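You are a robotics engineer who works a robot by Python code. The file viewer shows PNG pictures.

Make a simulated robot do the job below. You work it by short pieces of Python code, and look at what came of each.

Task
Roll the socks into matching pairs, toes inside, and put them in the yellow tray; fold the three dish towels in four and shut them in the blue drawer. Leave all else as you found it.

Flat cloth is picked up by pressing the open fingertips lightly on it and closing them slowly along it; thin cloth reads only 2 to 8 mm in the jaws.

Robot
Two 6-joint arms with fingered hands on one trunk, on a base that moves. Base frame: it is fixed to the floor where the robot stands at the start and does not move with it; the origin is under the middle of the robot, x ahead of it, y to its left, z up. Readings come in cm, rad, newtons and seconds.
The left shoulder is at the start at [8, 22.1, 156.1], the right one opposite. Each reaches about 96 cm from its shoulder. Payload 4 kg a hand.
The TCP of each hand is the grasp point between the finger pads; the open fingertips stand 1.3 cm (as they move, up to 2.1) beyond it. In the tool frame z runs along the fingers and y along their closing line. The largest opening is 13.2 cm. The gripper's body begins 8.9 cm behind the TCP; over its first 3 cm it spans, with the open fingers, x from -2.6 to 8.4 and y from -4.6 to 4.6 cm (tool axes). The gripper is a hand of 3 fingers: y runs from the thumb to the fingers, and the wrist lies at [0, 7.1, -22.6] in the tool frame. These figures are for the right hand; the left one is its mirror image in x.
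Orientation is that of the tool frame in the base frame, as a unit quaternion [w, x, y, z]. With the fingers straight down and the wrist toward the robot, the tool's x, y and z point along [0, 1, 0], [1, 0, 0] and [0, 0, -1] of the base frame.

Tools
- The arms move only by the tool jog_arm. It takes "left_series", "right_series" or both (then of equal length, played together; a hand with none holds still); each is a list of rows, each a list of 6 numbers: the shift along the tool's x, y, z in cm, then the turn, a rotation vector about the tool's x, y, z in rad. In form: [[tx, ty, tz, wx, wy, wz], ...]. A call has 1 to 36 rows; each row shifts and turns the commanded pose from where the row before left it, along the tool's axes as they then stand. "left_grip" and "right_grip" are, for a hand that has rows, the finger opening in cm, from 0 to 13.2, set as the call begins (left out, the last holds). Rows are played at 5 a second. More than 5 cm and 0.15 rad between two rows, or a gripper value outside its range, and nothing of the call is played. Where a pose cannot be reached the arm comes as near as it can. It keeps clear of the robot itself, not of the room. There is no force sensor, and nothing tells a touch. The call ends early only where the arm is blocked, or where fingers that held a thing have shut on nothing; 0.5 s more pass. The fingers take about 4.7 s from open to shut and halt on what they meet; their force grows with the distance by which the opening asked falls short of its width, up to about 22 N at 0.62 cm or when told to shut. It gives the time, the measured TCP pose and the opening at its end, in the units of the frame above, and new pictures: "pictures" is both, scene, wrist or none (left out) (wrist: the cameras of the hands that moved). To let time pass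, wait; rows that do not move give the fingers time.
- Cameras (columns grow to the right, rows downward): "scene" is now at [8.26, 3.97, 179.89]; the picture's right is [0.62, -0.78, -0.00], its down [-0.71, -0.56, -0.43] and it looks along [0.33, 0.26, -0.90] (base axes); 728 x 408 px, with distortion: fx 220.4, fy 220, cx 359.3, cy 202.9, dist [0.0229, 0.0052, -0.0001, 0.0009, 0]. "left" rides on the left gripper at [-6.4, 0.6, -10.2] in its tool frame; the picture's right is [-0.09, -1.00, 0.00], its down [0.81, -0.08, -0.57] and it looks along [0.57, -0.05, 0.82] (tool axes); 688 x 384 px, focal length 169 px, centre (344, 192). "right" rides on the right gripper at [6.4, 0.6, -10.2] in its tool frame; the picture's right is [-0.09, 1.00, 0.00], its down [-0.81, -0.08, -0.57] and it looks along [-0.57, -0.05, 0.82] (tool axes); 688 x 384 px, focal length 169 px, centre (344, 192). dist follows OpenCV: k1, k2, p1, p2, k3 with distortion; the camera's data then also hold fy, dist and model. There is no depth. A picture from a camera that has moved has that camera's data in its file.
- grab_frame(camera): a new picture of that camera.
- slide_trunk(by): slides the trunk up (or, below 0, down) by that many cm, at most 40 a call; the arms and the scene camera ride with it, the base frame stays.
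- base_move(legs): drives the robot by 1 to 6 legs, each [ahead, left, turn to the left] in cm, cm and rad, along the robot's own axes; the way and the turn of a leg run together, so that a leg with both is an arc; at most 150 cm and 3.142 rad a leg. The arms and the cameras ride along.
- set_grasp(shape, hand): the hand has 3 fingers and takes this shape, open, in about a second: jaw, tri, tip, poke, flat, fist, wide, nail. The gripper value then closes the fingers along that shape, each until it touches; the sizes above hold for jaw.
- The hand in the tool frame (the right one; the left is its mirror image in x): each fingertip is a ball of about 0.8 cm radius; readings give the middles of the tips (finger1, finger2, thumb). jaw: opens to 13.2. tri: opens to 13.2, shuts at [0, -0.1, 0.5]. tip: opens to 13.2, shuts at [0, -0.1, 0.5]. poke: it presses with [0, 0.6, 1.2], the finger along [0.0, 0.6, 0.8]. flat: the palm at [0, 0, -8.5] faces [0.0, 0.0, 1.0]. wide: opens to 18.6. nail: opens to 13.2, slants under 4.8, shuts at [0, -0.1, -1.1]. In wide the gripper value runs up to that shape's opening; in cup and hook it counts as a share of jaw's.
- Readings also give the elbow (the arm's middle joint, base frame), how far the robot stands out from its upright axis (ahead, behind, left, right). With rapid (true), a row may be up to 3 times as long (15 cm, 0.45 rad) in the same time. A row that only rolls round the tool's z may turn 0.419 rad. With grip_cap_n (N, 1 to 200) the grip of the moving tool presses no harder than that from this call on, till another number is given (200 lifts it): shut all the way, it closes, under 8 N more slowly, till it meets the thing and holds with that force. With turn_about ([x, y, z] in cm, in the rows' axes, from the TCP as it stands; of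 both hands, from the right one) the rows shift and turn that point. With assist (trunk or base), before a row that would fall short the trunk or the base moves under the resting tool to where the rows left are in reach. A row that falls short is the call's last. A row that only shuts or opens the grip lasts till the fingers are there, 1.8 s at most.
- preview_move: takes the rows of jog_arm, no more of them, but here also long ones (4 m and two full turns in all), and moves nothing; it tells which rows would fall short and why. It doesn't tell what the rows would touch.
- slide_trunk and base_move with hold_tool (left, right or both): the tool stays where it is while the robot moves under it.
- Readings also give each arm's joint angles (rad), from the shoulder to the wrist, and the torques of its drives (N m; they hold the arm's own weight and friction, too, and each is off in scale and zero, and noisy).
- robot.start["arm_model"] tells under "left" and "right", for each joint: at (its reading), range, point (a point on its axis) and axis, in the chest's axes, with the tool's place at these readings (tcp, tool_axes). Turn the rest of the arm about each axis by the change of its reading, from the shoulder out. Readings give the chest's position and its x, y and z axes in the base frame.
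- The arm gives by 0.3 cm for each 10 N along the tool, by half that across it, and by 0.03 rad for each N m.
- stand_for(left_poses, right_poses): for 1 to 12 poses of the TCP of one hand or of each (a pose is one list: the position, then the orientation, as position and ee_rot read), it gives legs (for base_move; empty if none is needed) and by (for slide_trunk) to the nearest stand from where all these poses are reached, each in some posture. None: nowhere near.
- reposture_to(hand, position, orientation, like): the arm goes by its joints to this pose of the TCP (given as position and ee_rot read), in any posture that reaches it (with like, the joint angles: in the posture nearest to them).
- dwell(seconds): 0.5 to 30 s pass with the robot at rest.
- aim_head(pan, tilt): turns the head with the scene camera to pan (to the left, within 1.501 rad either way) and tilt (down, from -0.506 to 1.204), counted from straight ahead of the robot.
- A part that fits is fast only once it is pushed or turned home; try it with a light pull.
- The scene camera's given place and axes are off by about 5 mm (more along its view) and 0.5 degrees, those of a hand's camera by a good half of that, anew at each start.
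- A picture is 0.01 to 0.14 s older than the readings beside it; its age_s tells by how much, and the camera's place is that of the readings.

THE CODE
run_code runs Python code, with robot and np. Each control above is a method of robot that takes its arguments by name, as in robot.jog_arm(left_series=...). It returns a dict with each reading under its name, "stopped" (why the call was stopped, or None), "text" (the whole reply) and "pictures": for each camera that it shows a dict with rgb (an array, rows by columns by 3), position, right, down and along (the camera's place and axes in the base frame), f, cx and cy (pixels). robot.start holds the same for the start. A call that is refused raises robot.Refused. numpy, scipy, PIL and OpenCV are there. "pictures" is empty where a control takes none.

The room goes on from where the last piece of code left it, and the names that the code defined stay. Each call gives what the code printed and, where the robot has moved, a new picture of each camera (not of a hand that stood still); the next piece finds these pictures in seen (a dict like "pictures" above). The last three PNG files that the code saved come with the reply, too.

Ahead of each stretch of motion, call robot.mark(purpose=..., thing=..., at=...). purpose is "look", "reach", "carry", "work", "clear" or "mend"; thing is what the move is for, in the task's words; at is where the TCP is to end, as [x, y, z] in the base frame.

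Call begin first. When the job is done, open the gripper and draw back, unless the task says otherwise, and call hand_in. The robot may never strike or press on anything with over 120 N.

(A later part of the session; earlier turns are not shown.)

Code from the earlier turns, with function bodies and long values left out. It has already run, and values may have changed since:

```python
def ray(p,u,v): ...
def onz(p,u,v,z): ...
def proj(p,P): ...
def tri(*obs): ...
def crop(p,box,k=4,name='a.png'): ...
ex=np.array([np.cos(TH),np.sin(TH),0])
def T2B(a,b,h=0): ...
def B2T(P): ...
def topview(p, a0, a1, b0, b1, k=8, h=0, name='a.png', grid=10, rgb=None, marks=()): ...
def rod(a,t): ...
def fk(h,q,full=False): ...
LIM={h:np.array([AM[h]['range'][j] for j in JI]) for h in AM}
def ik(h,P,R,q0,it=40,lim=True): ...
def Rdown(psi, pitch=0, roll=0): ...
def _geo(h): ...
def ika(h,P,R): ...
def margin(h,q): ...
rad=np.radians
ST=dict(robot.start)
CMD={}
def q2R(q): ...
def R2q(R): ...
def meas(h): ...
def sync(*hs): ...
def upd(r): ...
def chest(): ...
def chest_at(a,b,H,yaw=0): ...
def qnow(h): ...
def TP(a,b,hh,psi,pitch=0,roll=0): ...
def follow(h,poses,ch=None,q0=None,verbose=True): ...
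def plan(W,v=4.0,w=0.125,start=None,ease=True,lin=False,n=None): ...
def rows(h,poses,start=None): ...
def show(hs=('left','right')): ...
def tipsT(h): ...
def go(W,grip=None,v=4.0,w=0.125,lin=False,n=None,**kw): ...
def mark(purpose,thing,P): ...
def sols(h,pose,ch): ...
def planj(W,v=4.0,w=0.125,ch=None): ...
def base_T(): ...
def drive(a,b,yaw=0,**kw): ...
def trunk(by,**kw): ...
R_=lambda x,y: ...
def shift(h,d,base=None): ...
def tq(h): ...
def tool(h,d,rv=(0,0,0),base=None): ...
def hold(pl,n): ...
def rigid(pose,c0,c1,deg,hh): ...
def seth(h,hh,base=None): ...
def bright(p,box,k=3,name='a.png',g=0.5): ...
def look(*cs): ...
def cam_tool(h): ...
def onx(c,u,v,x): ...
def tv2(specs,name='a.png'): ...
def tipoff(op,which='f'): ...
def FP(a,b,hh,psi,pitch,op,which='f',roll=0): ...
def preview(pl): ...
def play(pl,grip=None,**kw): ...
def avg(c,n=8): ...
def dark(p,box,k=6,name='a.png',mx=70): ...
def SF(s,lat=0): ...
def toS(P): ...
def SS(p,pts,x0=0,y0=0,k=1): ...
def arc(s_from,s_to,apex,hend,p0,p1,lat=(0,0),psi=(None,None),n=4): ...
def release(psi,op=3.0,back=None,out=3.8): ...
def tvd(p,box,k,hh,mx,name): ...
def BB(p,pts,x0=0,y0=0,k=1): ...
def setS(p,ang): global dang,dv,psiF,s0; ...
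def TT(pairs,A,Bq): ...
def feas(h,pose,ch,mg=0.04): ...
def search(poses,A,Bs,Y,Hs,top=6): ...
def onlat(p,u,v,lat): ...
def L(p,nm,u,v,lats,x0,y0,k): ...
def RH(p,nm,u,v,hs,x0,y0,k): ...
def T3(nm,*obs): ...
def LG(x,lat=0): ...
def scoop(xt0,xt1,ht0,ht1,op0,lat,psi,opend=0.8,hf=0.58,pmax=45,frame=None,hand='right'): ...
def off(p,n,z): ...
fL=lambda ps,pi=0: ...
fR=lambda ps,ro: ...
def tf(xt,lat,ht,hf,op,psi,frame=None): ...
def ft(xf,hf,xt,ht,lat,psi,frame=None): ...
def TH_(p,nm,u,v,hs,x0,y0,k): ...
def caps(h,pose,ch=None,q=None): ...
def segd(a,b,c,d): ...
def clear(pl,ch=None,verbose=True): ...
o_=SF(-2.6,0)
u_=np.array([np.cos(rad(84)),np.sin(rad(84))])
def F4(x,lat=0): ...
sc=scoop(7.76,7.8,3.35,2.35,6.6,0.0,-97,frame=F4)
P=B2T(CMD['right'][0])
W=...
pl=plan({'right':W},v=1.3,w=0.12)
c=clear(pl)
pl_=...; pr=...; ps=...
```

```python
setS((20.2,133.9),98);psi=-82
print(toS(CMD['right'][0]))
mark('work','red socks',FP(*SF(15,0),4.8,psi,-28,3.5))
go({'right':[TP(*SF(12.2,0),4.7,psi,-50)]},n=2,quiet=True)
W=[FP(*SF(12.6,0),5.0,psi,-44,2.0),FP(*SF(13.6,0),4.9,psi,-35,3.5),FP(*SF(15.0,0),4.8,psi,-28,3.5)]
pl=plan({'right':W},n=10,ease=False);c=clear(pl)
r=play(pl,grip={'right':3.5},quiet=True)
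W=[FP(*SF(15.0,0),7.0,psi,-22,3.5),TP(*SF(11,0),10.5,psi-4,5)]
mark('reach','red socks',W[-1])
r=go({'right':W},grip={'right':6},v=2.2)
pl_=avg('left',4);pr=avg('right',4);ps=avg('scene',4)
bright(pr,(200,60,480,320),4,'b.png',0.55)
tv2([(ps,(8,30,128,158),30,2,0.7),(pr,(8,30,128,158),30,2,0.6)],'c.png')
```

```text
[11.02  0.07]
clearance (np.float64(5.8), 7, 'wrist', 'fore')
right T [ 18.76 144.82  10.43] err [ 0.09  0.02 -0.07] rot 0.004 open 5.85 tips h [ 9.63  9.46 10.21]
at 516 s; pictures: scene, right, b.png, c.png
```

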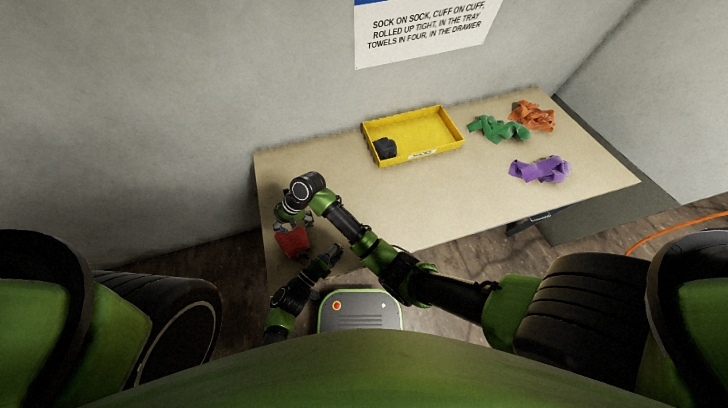

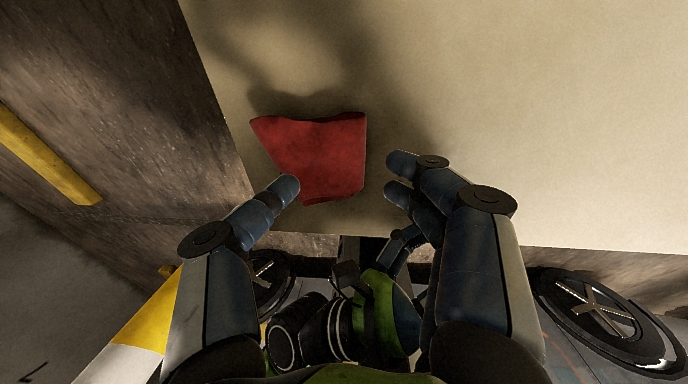

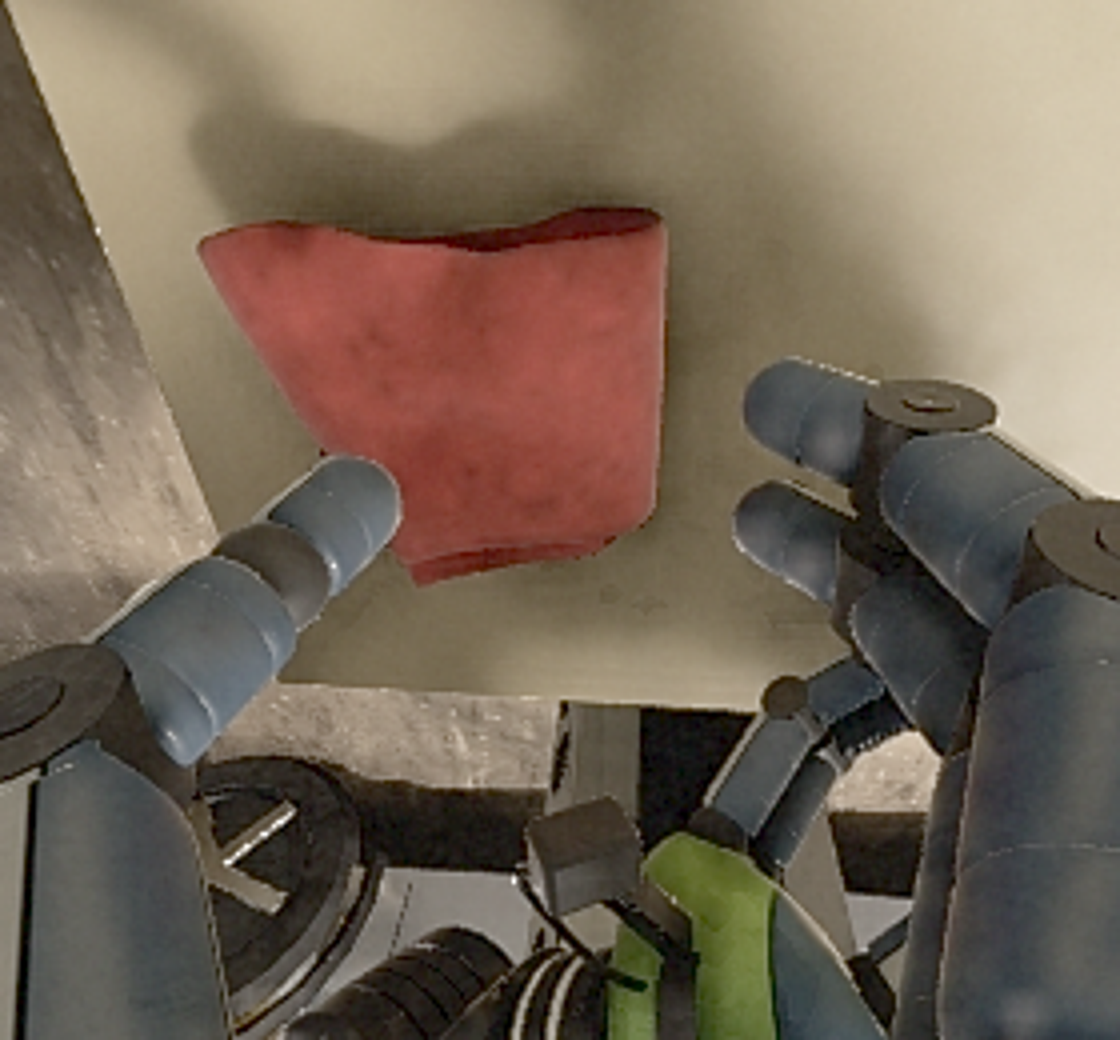

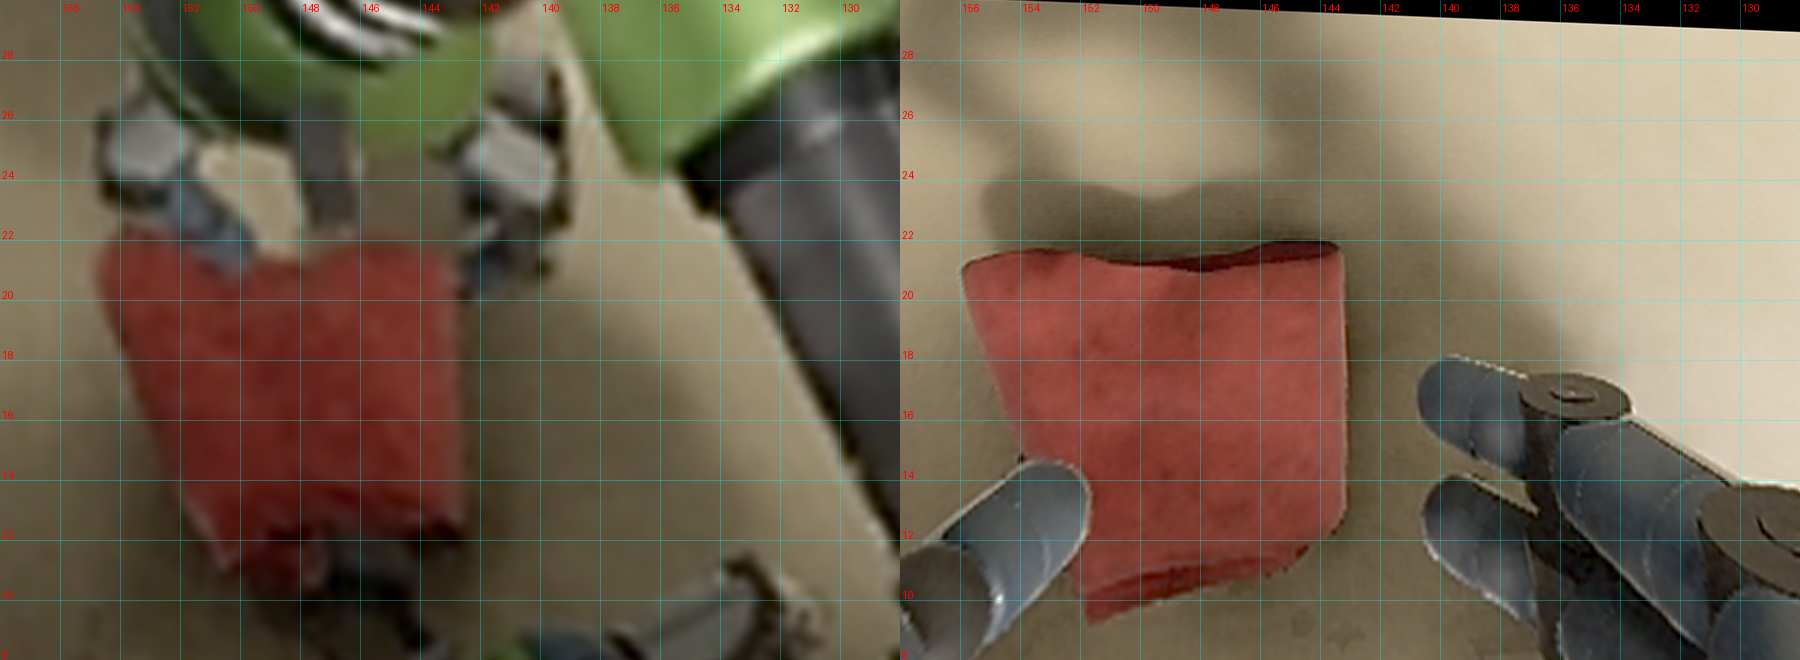

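```python
setS((17.3,143.2),90)
W=[FP(*SF(-2.0,0),5.0,-90,17,6),FP(*SF(-2.3,0),0.55,-90,24,6)]
sc=scoop(4.7,4.8,3.5,2.35,6.0,0,-90)
pl=plan({'right':W},v=[2.5,1.6]);c=clear({'right':pl['right']+sc})
if c[0]>1.5:
    mark('reach','red socks',W[-1]);r=play(pl)
    print([np.r_[toS(T2B(*t)),t[2]].round(1) for t in tipsT('right')])
    pr=avg('right',4);bright(pr,(200,60,480,320),4,'b.png',0.55)
```

```text
clearance (np.float64(3.2), 9, 'cam', 'body')
right T [ 17.36 144.16   2.49] err [ 0.06  0.01 -0.07] rot 0.003 open 5.9 tips h [0.5  0.38 3.76]
[array([-2.4, -1.2,  0.5]), array([-2.2,  1.1,  0.4]), array([ 4.7, -0. ,  3.8])]
at 518 s; pictures: scene, right, b.png
```

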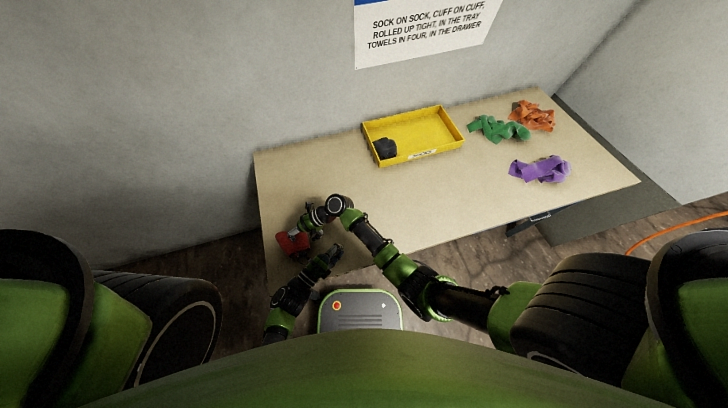

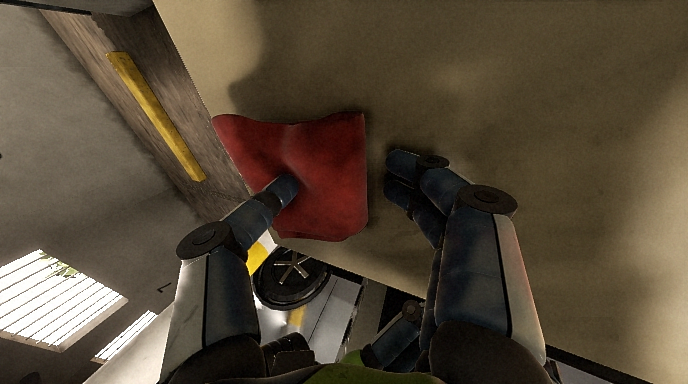

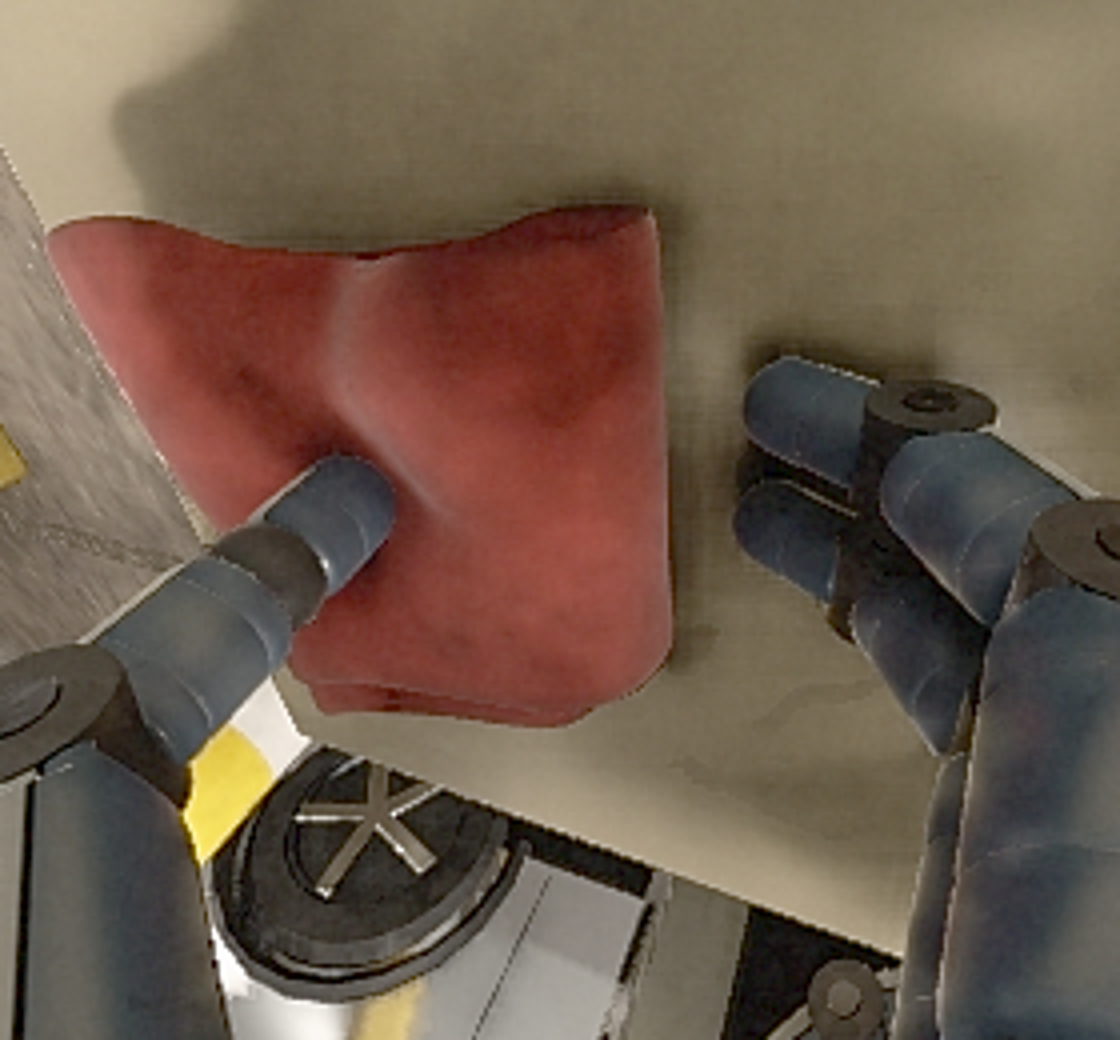

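```python
mark('carry','red socks',TP(49,83,2.3,-95,35))
r=play(hold({'right':sc},2),grip={'right':0},grip_cap_n=14)
P=B2T(CMD['right'][0])
Wr=[TP(P[0]+0.3,P[1],5,-90,44),TP(P[0]+5,P[1]-4,13,-94,42),TP(30,124,16.5,-105,40)]
pl=plan({'right':Wr},v=[1.5,2.5,3.5]);clear(pl)
r=play(pl)
pl_=avg('left',4);pr=avg('right',4);ps=avg('scene',4)
bright(pr,(200,60,480,320),4,'b.png',0.55);bright(ps,(280,130,420,240),8,'a.png',0.7)
```

```text
right T [ 17.39 146.74   1.7 ] err [ 0.1   0.   -0.08] rot 0.006 open 0.6 tips h [1.16 1.15 2.95]
clearance (np.float64(3.6), 0, 'cam', 'body')
right T [ 30.12 123.95  16.38] err [ 0.11 -0.06 -0.12] rot 0.002 open 0.65 tips h [15.92 15.91 17.49]
at 529 s; pictures: scene, right, b.png, a.png
```

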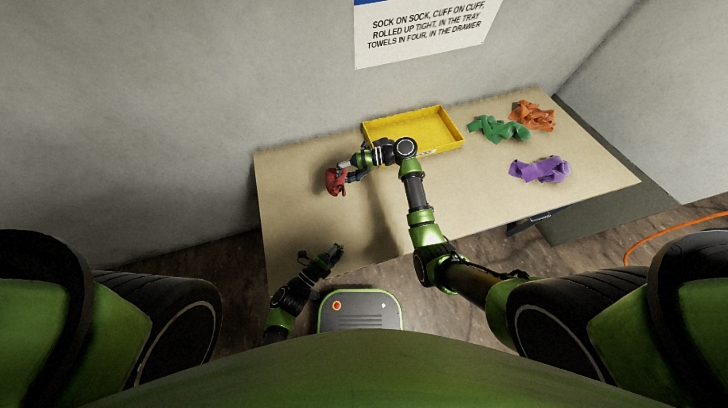

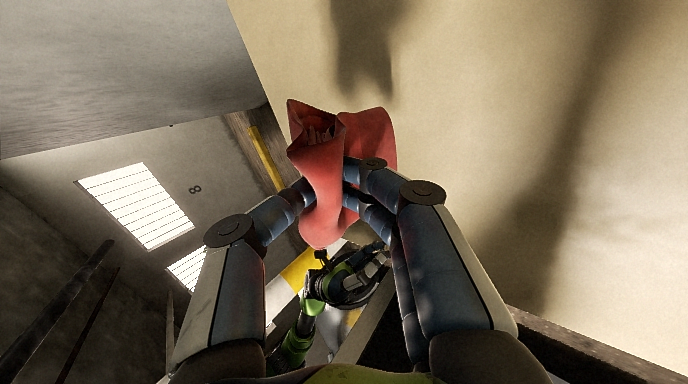

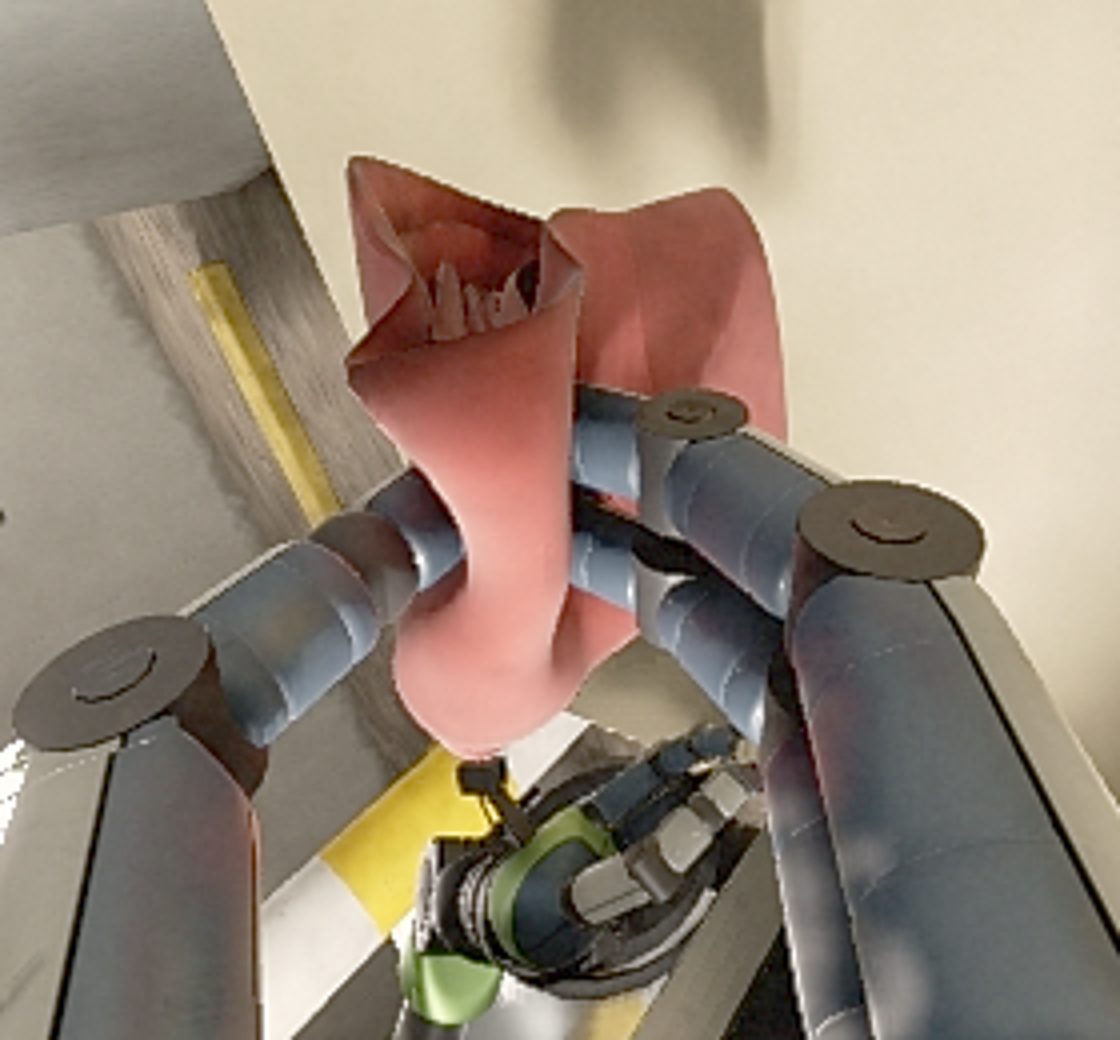

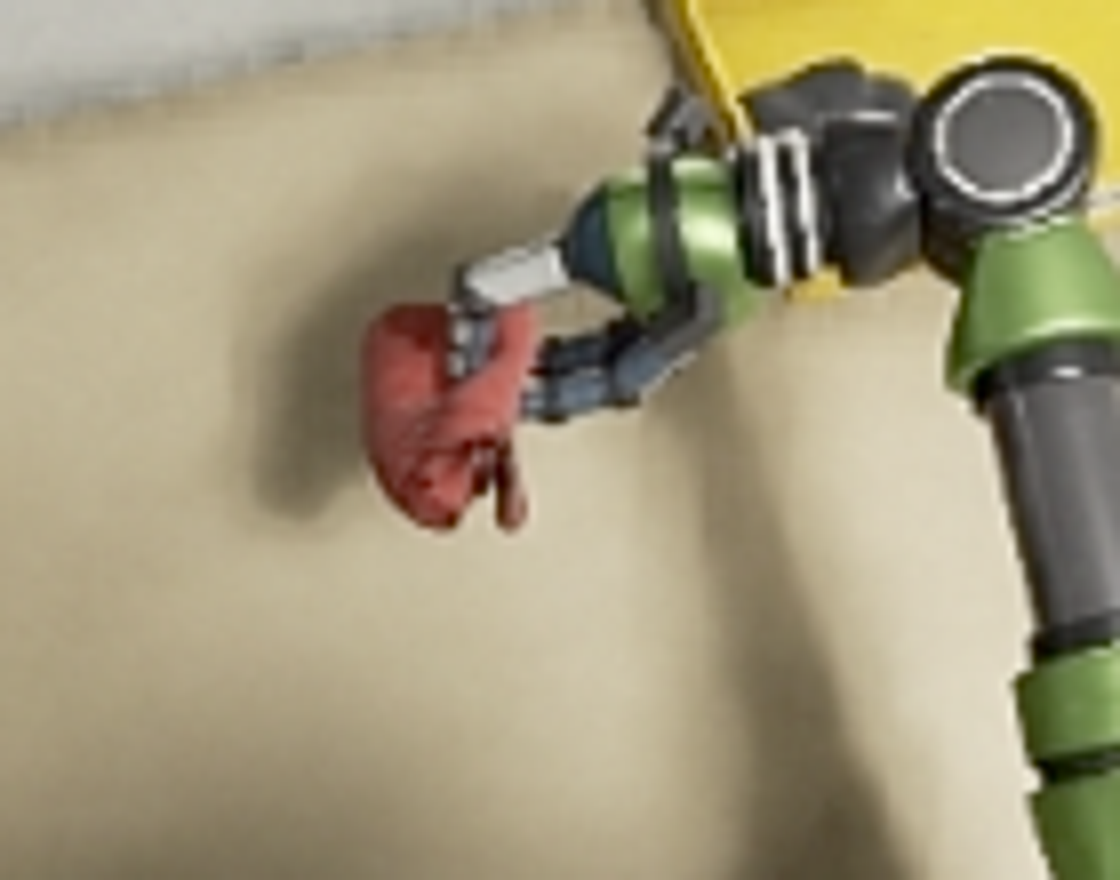

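```python
for bb in (88,85):
    ch=chest_at(-16.5,bb,142.1,-0.05)
    print([round(feas('right',p,ch),2) for p in [TP(45,86,16.5,-93,38),TP(48.8,84.3,10,-95,36),TP(48.5,78.5,3,-95,36),TP(48.5,86.3,2.2,-95,30),TP(48,79,4.5,-95,42)]])
mark('carry','red socks',TP(38,91.6,16.4,-91,40))
r=drive(-16.5,87,-0.05);show()
pr=avg('right',4);ps=avg('scene',4)
tv2([(ps,(30,70,58,110),15,0,0.7),(pr,(30,70,58,110),15,0,0.6)],'c.png')
```

```text
[0.47, np.float64(0.5), np.float64(0.08), np.float64(0.19), np.float64(0.1)]
[0.52, np.float64(0.5), np.float64(0.11), np.float64(0.16), np.float64(0.13)]
base [-16.61  86.68  -0.05]
left T [14.97 93.33  4.54] err [0. 0. 0.] rot 0.000 open 0.26 tips h [3.48 3.48 5.16]
right T [38.32 90.65 16.37] err [0. 0. 0.] rot 0.000 open 0.65 tips h [15.91 15.9  17.48]
at 534 s; pictures: scene, right, left, c.png
```

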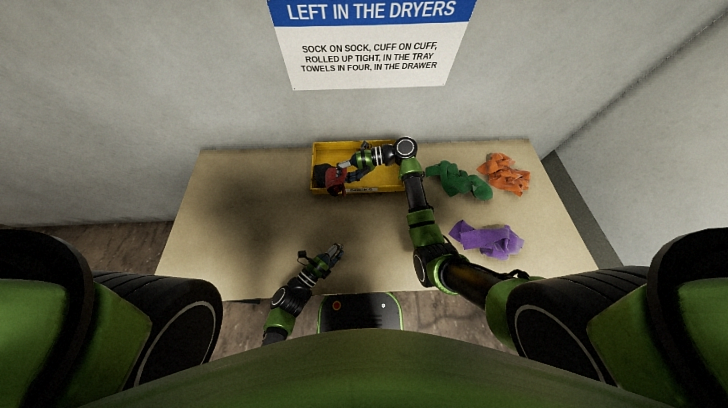

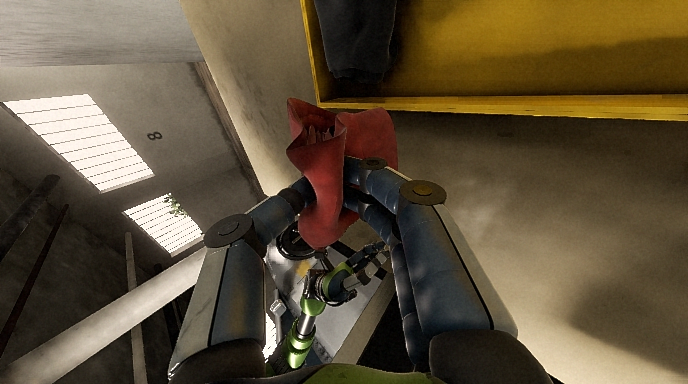

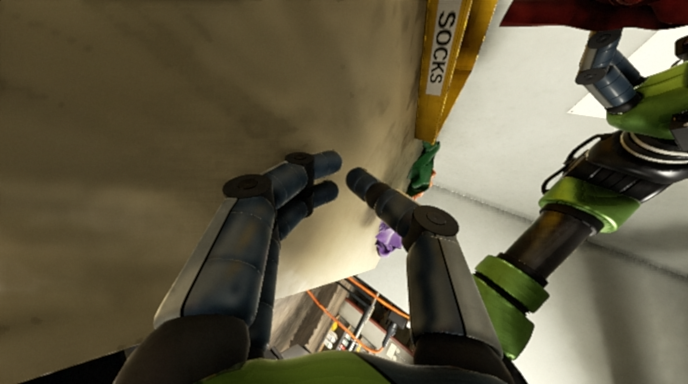

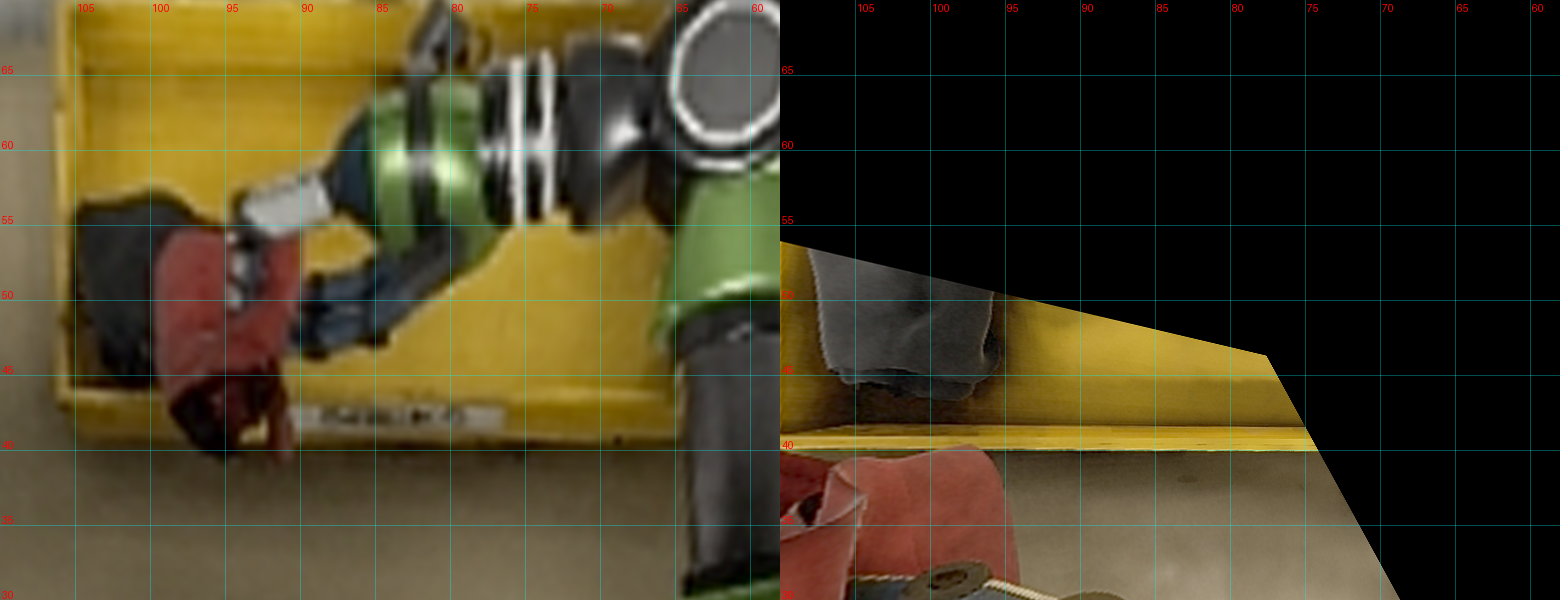

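```python
W=[TP(45.5,87,16,-93,38),TP(49.2,85,13.5,-95,36),TP(49.4,84.5,9.3,-95,36),TP(49.4,82.6,6.6,-95,36),TP(49.3,80.2,4.2,-95,36),TP(49.3,79.4,3.0,-95,36)]
mark('carry','red socks',W[-1])
pl=plan({'right':W},v=[3,3,2.2,1.5,1.5,1.2]);follow('right',pl['right'])
r=play(pl)
pr=avg('right',4);ps=avg('scene',4);pl_=avg('left',3)
bright(pr,(200,60,480,320),4,'b.png',0.55);bright(ps,(300,130,420,210),9,'a.png',0.7)
```

```text
right n 13 margins [1.71 1.45 0.43 1.49 0.51 1.19] maxstep 0.13 end [ 0.03  0.71  0.47  1.35 -1.46  1.19] min|q6| 1.44
right T [49.31 79.45  3.06] err [0.02 0.05 0.06] rot 0.005 open 0.65 tips h [2.43 2.58 3.88]
at 537 s; pictures: scene, right, b.png, a.png
```

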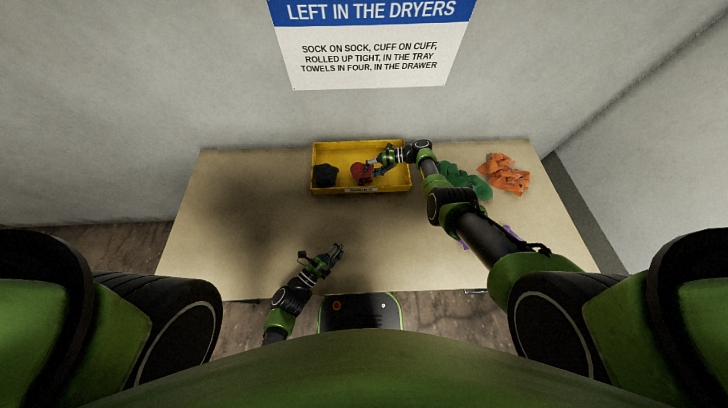

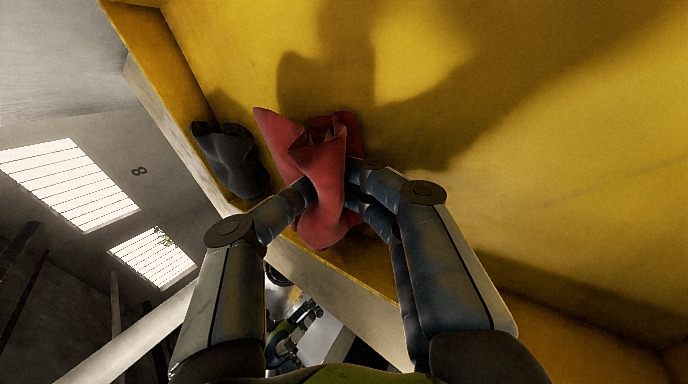

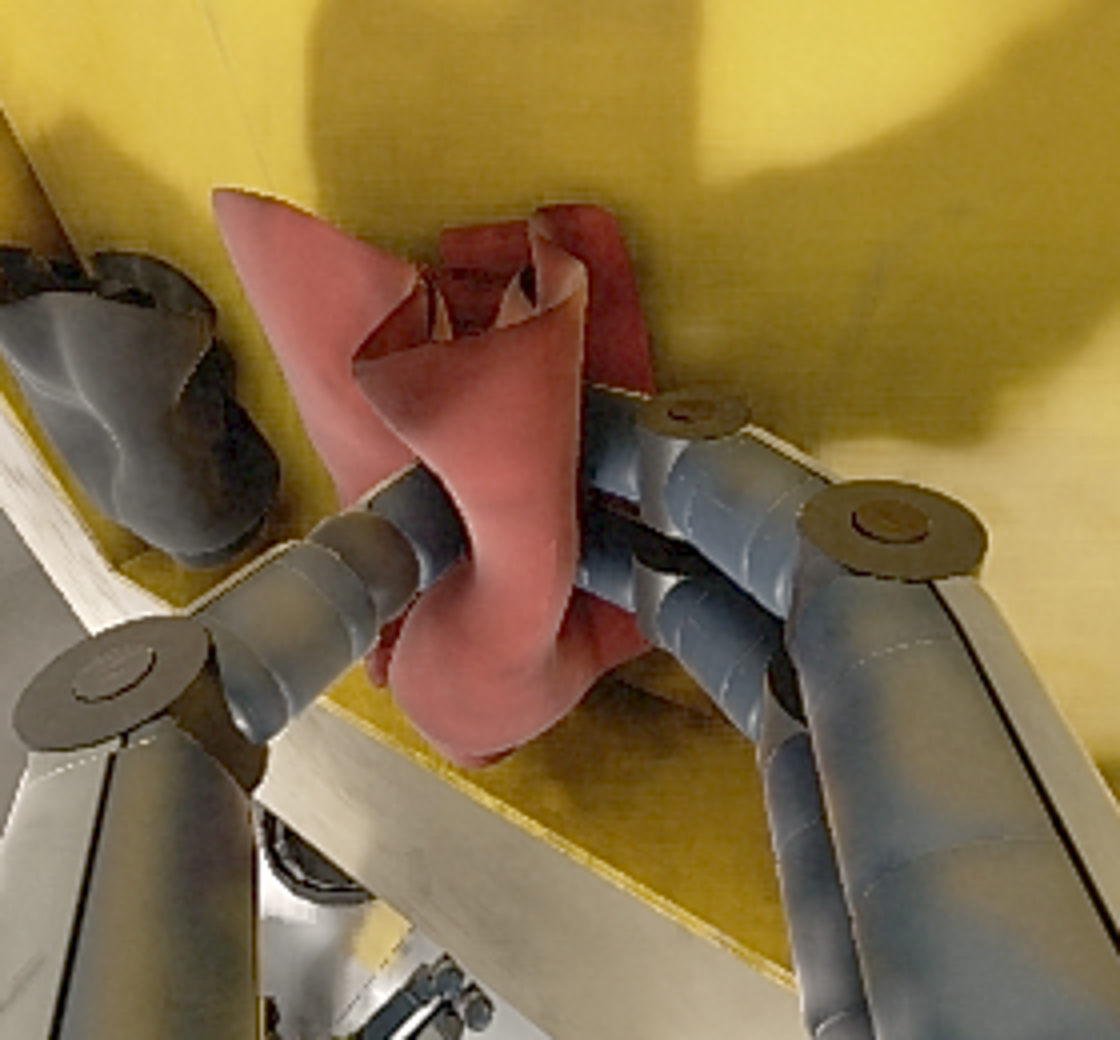

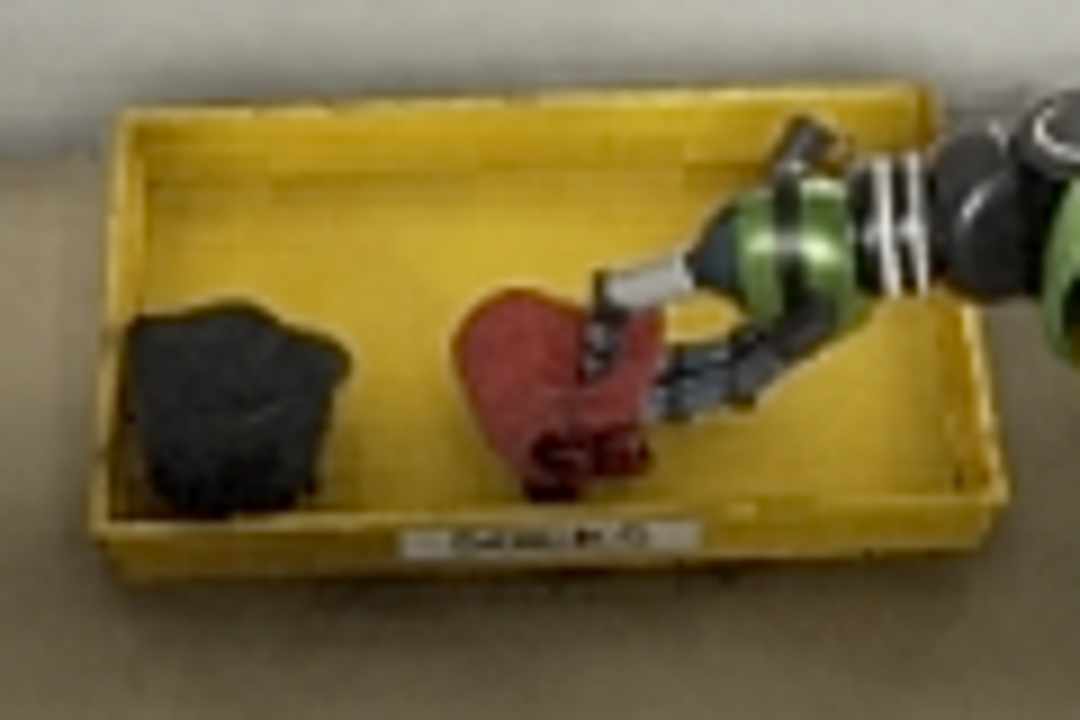

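```python
mark('carry','red socks',TP(49.3,80.2,2.3,-95,32))
go({'right':[TP(49.3,80.0,2.3,-95,32)]},n=3,quiet=True)
f=tipsT('right')[:2].mean(0);print(f)
mark('clear','red socks',TP(42,76,17,-105,15))
play(plan({'right':[FP(49.25,f[1]-0.6,1.5,-95,40,3.2)]},n=7,ease=False),grip={'right':3.2},quiet=True)
W=[FP(48.9,f[1]-3.6,1.6,-95,40,3.2),FP(48.4,f[1]-5.4,4.6,-96,33,3.2),TP(46,75,12,-99,22)]
pl=plan({'right':W},v=[1.3,1.8,3]);follow('right',pl['right'])
r=play(pl)
pr=avg('right',4);ps=avg('scene',4)
bright(pr,(100,0,480,260),3,'b.png',0.55);bright(ps,(300,130,420,210),9,'a.png',0.7)
```

```text
[49.27 80.11  1.84]
right n 8 margins [1.8  1.39 0.28 1.44 0.41 1.22] maxstep 0.26 end [ 0.04  0.43  1.34  1.08 -1.6   1.78] min|q6| 1.48
right T [45.93 75.11 12.03] err [-0.06  0.12  0.03] rot 0.002 open 3.28 tips h [10.68 10.72 12.58]
at 544 s; pictures: scene, right, b.png, a.png
```

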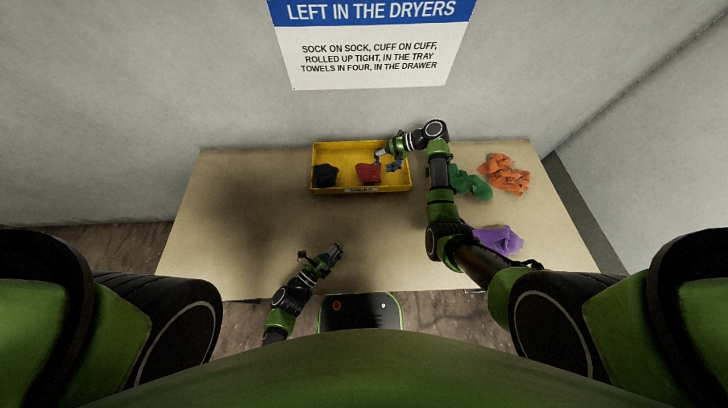

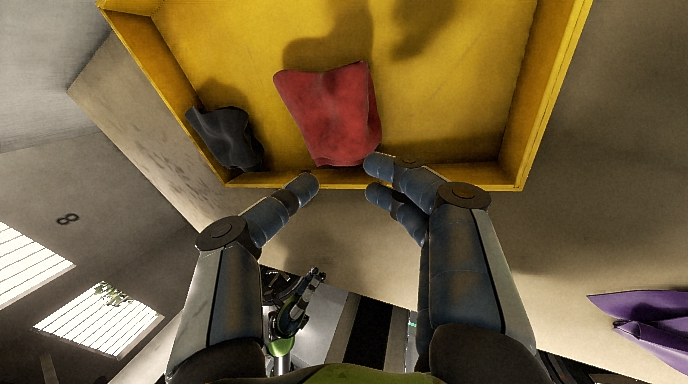

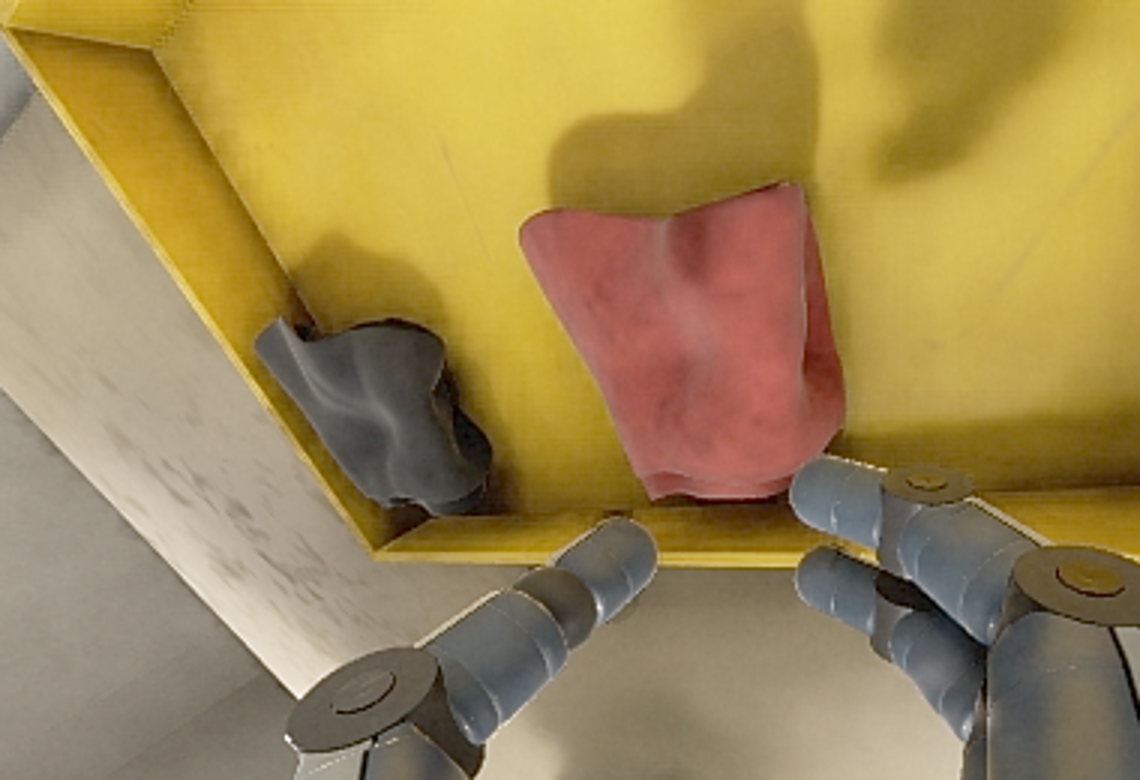

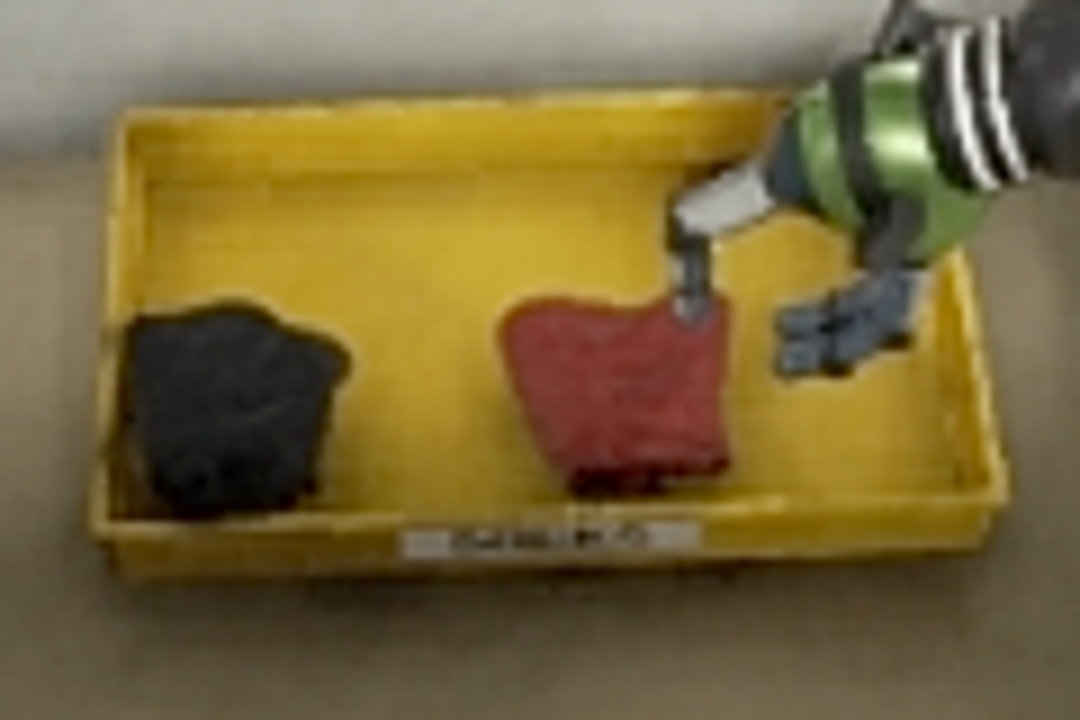

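```python
print(ST['trunk travel left (down, up)'],ST['chest position'],ST['stands out'],ST['left_joint angles'],LIM)
Wl=[TP(24,95,9,132,46),TP(33,100,16,118,30),TP(33,108,24,100,15)]
Wr=[TP(42,72,17,-99,20),TP(37,69,21,-97,17),TP(32,64,24,-95,15)]
pl=plan({'left':Wl,'right':Wr});print(preview(pl));follow('left',pl['left']);follow('right',pl['right']);clear(pl)
```

```text
[-67.4, 16.6] [45.47, 76.76, 142.1] [71.0, 29.0, 30.0, 30.0] [-0.106, -0.78, 0.0, 1.906, 2.253, -0.747, 0.777] {'left': array([[-1.87,  1.87],
       [-1.15,  2.16],
       [ 0.03,  2.57],
       [-2.86,  2.86],
       [-2.01,  2.01],
       [-3.  ,  3.  ]]), 'right': array([[-1.87,  1.87],
       [-1.15,  2.16],
       [ 0.03,  2.57],
       [-2.86,  2.86],
       [-2.01,  2.01],
       [-3.  ,  3.  ]])}
left hand would fall short: row 10 (row 10: joint 5 at its end (1 is at the shoulder); short by 0.8 cm and 0.035 rad; the last pose is in reach with the trunk moved by 5.0 cm; with assist the robot looks for a place from which the rows are in reach)
right hand would fall short: row 8, 9, 10 (row 8: joint 5 at its end (1 is at the shoulder); short by 0.4 cm and 0.0 rad; the last pose is in reach with the trunk moved by 10.0 cm; with assist the robot looks for a place from which the rows are in reach)
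False
left n 10 margins [ 1.53  0.41  0.48  0.83 -0.04  0.84] maxstep 0.30 end [ 0.34  0.23  2.07  1.15 -2.04  2.16] min|q6| 0.80
right n 10 margins [ 1.6   1.44  0.58  1.67 -0.1   0.9 ] maxstep 0.11 end [ 0.27  0.28  1.99  1.19 -2.11  2.1 ] min|q6| 1.63
clearance (np.float64(25.5), 3, 'fing', 'fing')
at 544 s; pictures: scene
```

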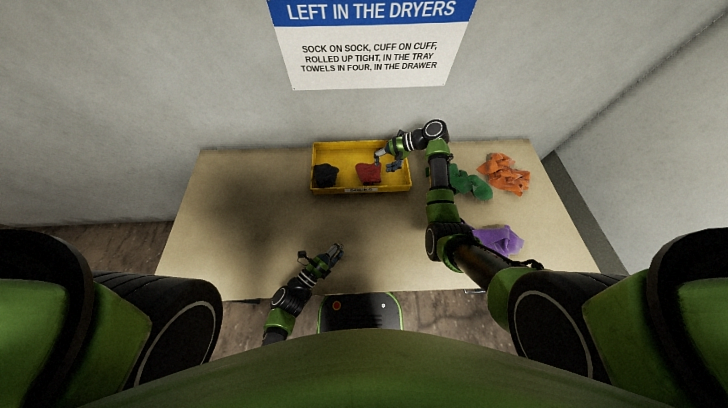

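```python
Wl=[TP(24,95,9,132,46),TP(33,100,15,118,30,-5),TP(34,106,21,100,12,-12)]
Wr=[TP(42,72,16,-99,18,4),TP(38,69,19,-97,14,8),TP(33,64,21,-95,10,12)]
pl=plan({'left':Wl,'right':Wr});print(preview(pl));follow('left',pl['left']);follow('right',pl['right']);clear(pl)
print(Wr[-1][1][:,2]@ex,Wl[-1][1][:,2]@ex)
mark('reach','dish towels',TP(30,40,21,-95,10,12))
r=play(pl,grip={'left':4,'right':4},quiet=True)
r=drive(-18,62,0);show()
pr=avg('right',4);ps=avg('scene',6)
tv2([(ps,(-2,70,-4,66),12,1,0.8),(pr,(-2,70,-4,66),12,1,0.7)],'c.png')
```

```text
True
left n 10 margins [1.6  0.41 0.4  0.83 0.16 1.02] maxstep 0.30 end [ 0.26  0.09  2.16  0.97 -1.85  1.95] min|q6| 0.79
right n 10 margins [1.63 1.31 0.48 1.8  0.04 1.09] maxstep 0.13 end [ 0.24  0.16  2.09  1.01 -1.97  1.86] min|q6| 1.62
clearance (np.float64(25.2), 3, 'fing', 'fing')
0.22192423622929608 0.24006758348944518
base [-17.96  62.69   0.01]
left T [31.62 83.71 21.09] err [0. 0. 0.] rot 0.000 open 3.93 tips h [20.28 19.77 21.16]
right T [32.7  41.88 21.06] err [0. 0. 0.] rot 0.000 open 4.13 tips h [20.39 19.81 21.19]
at 550 s; pictures: scene, right, left, c.png
```

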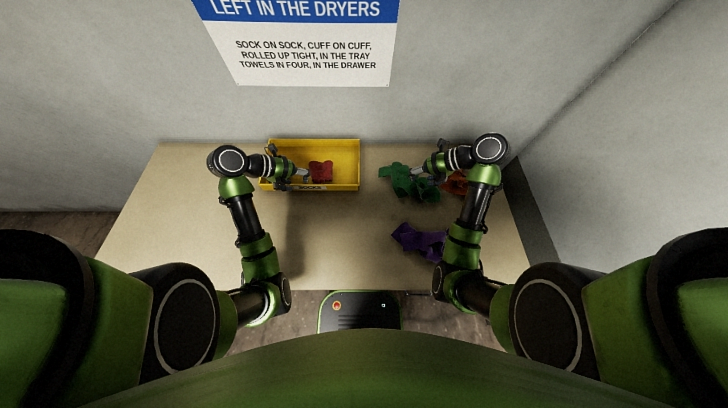

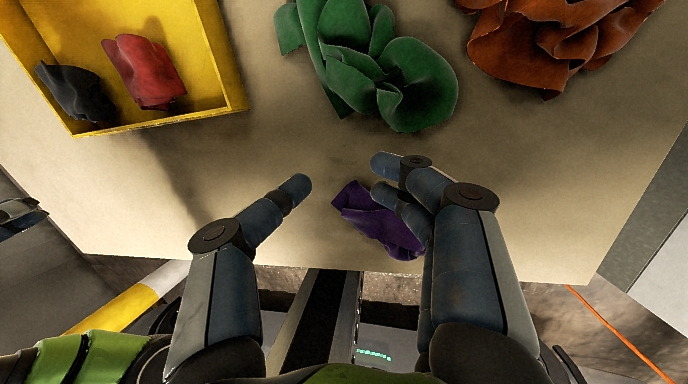

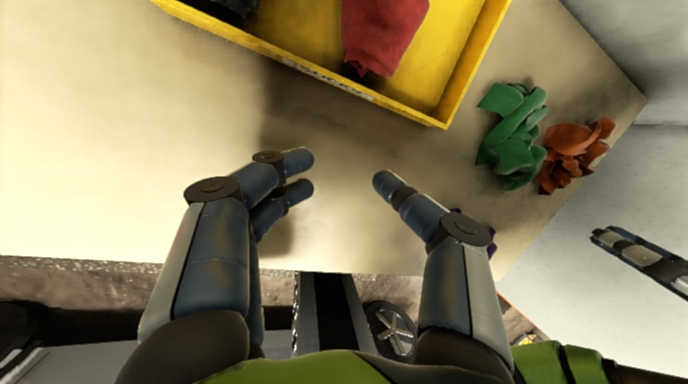

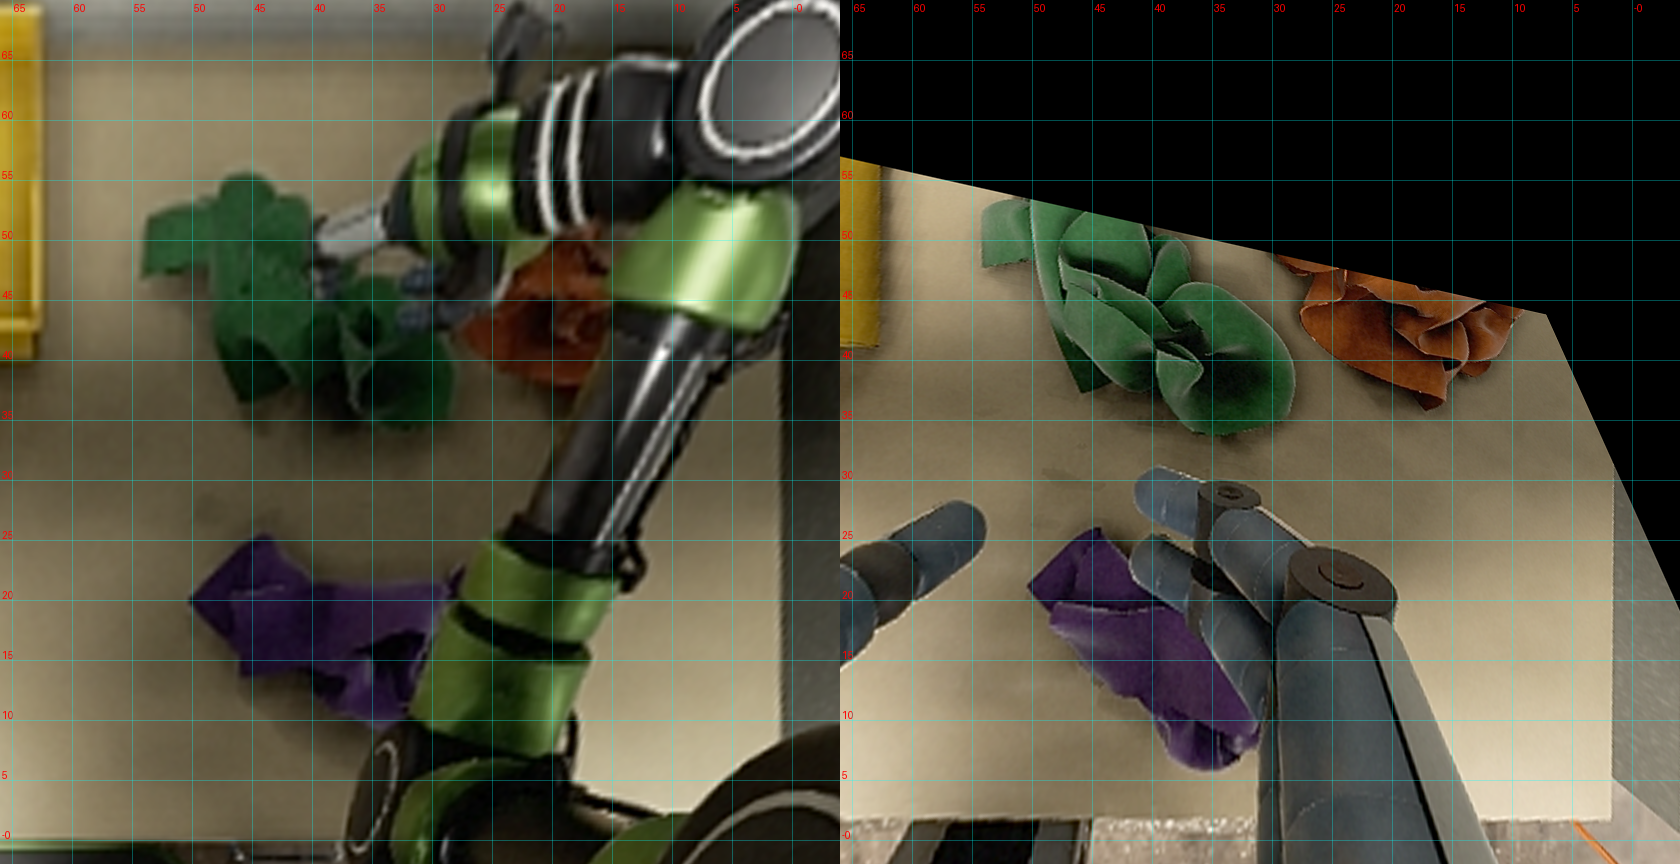

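```python
pr=avg('right',8)
bright(pr,(310,160,440,280),8,'a.png',0.45);bright(pr,(255,0,475,145),6,'b.png',0.5);bright(ps,(380,205,460,280),12,'c.png',0.45)
VA=(pr,ps,avg('left',4))
```

```text
at 550 s; pictures: a.png, b.png, c.png
```

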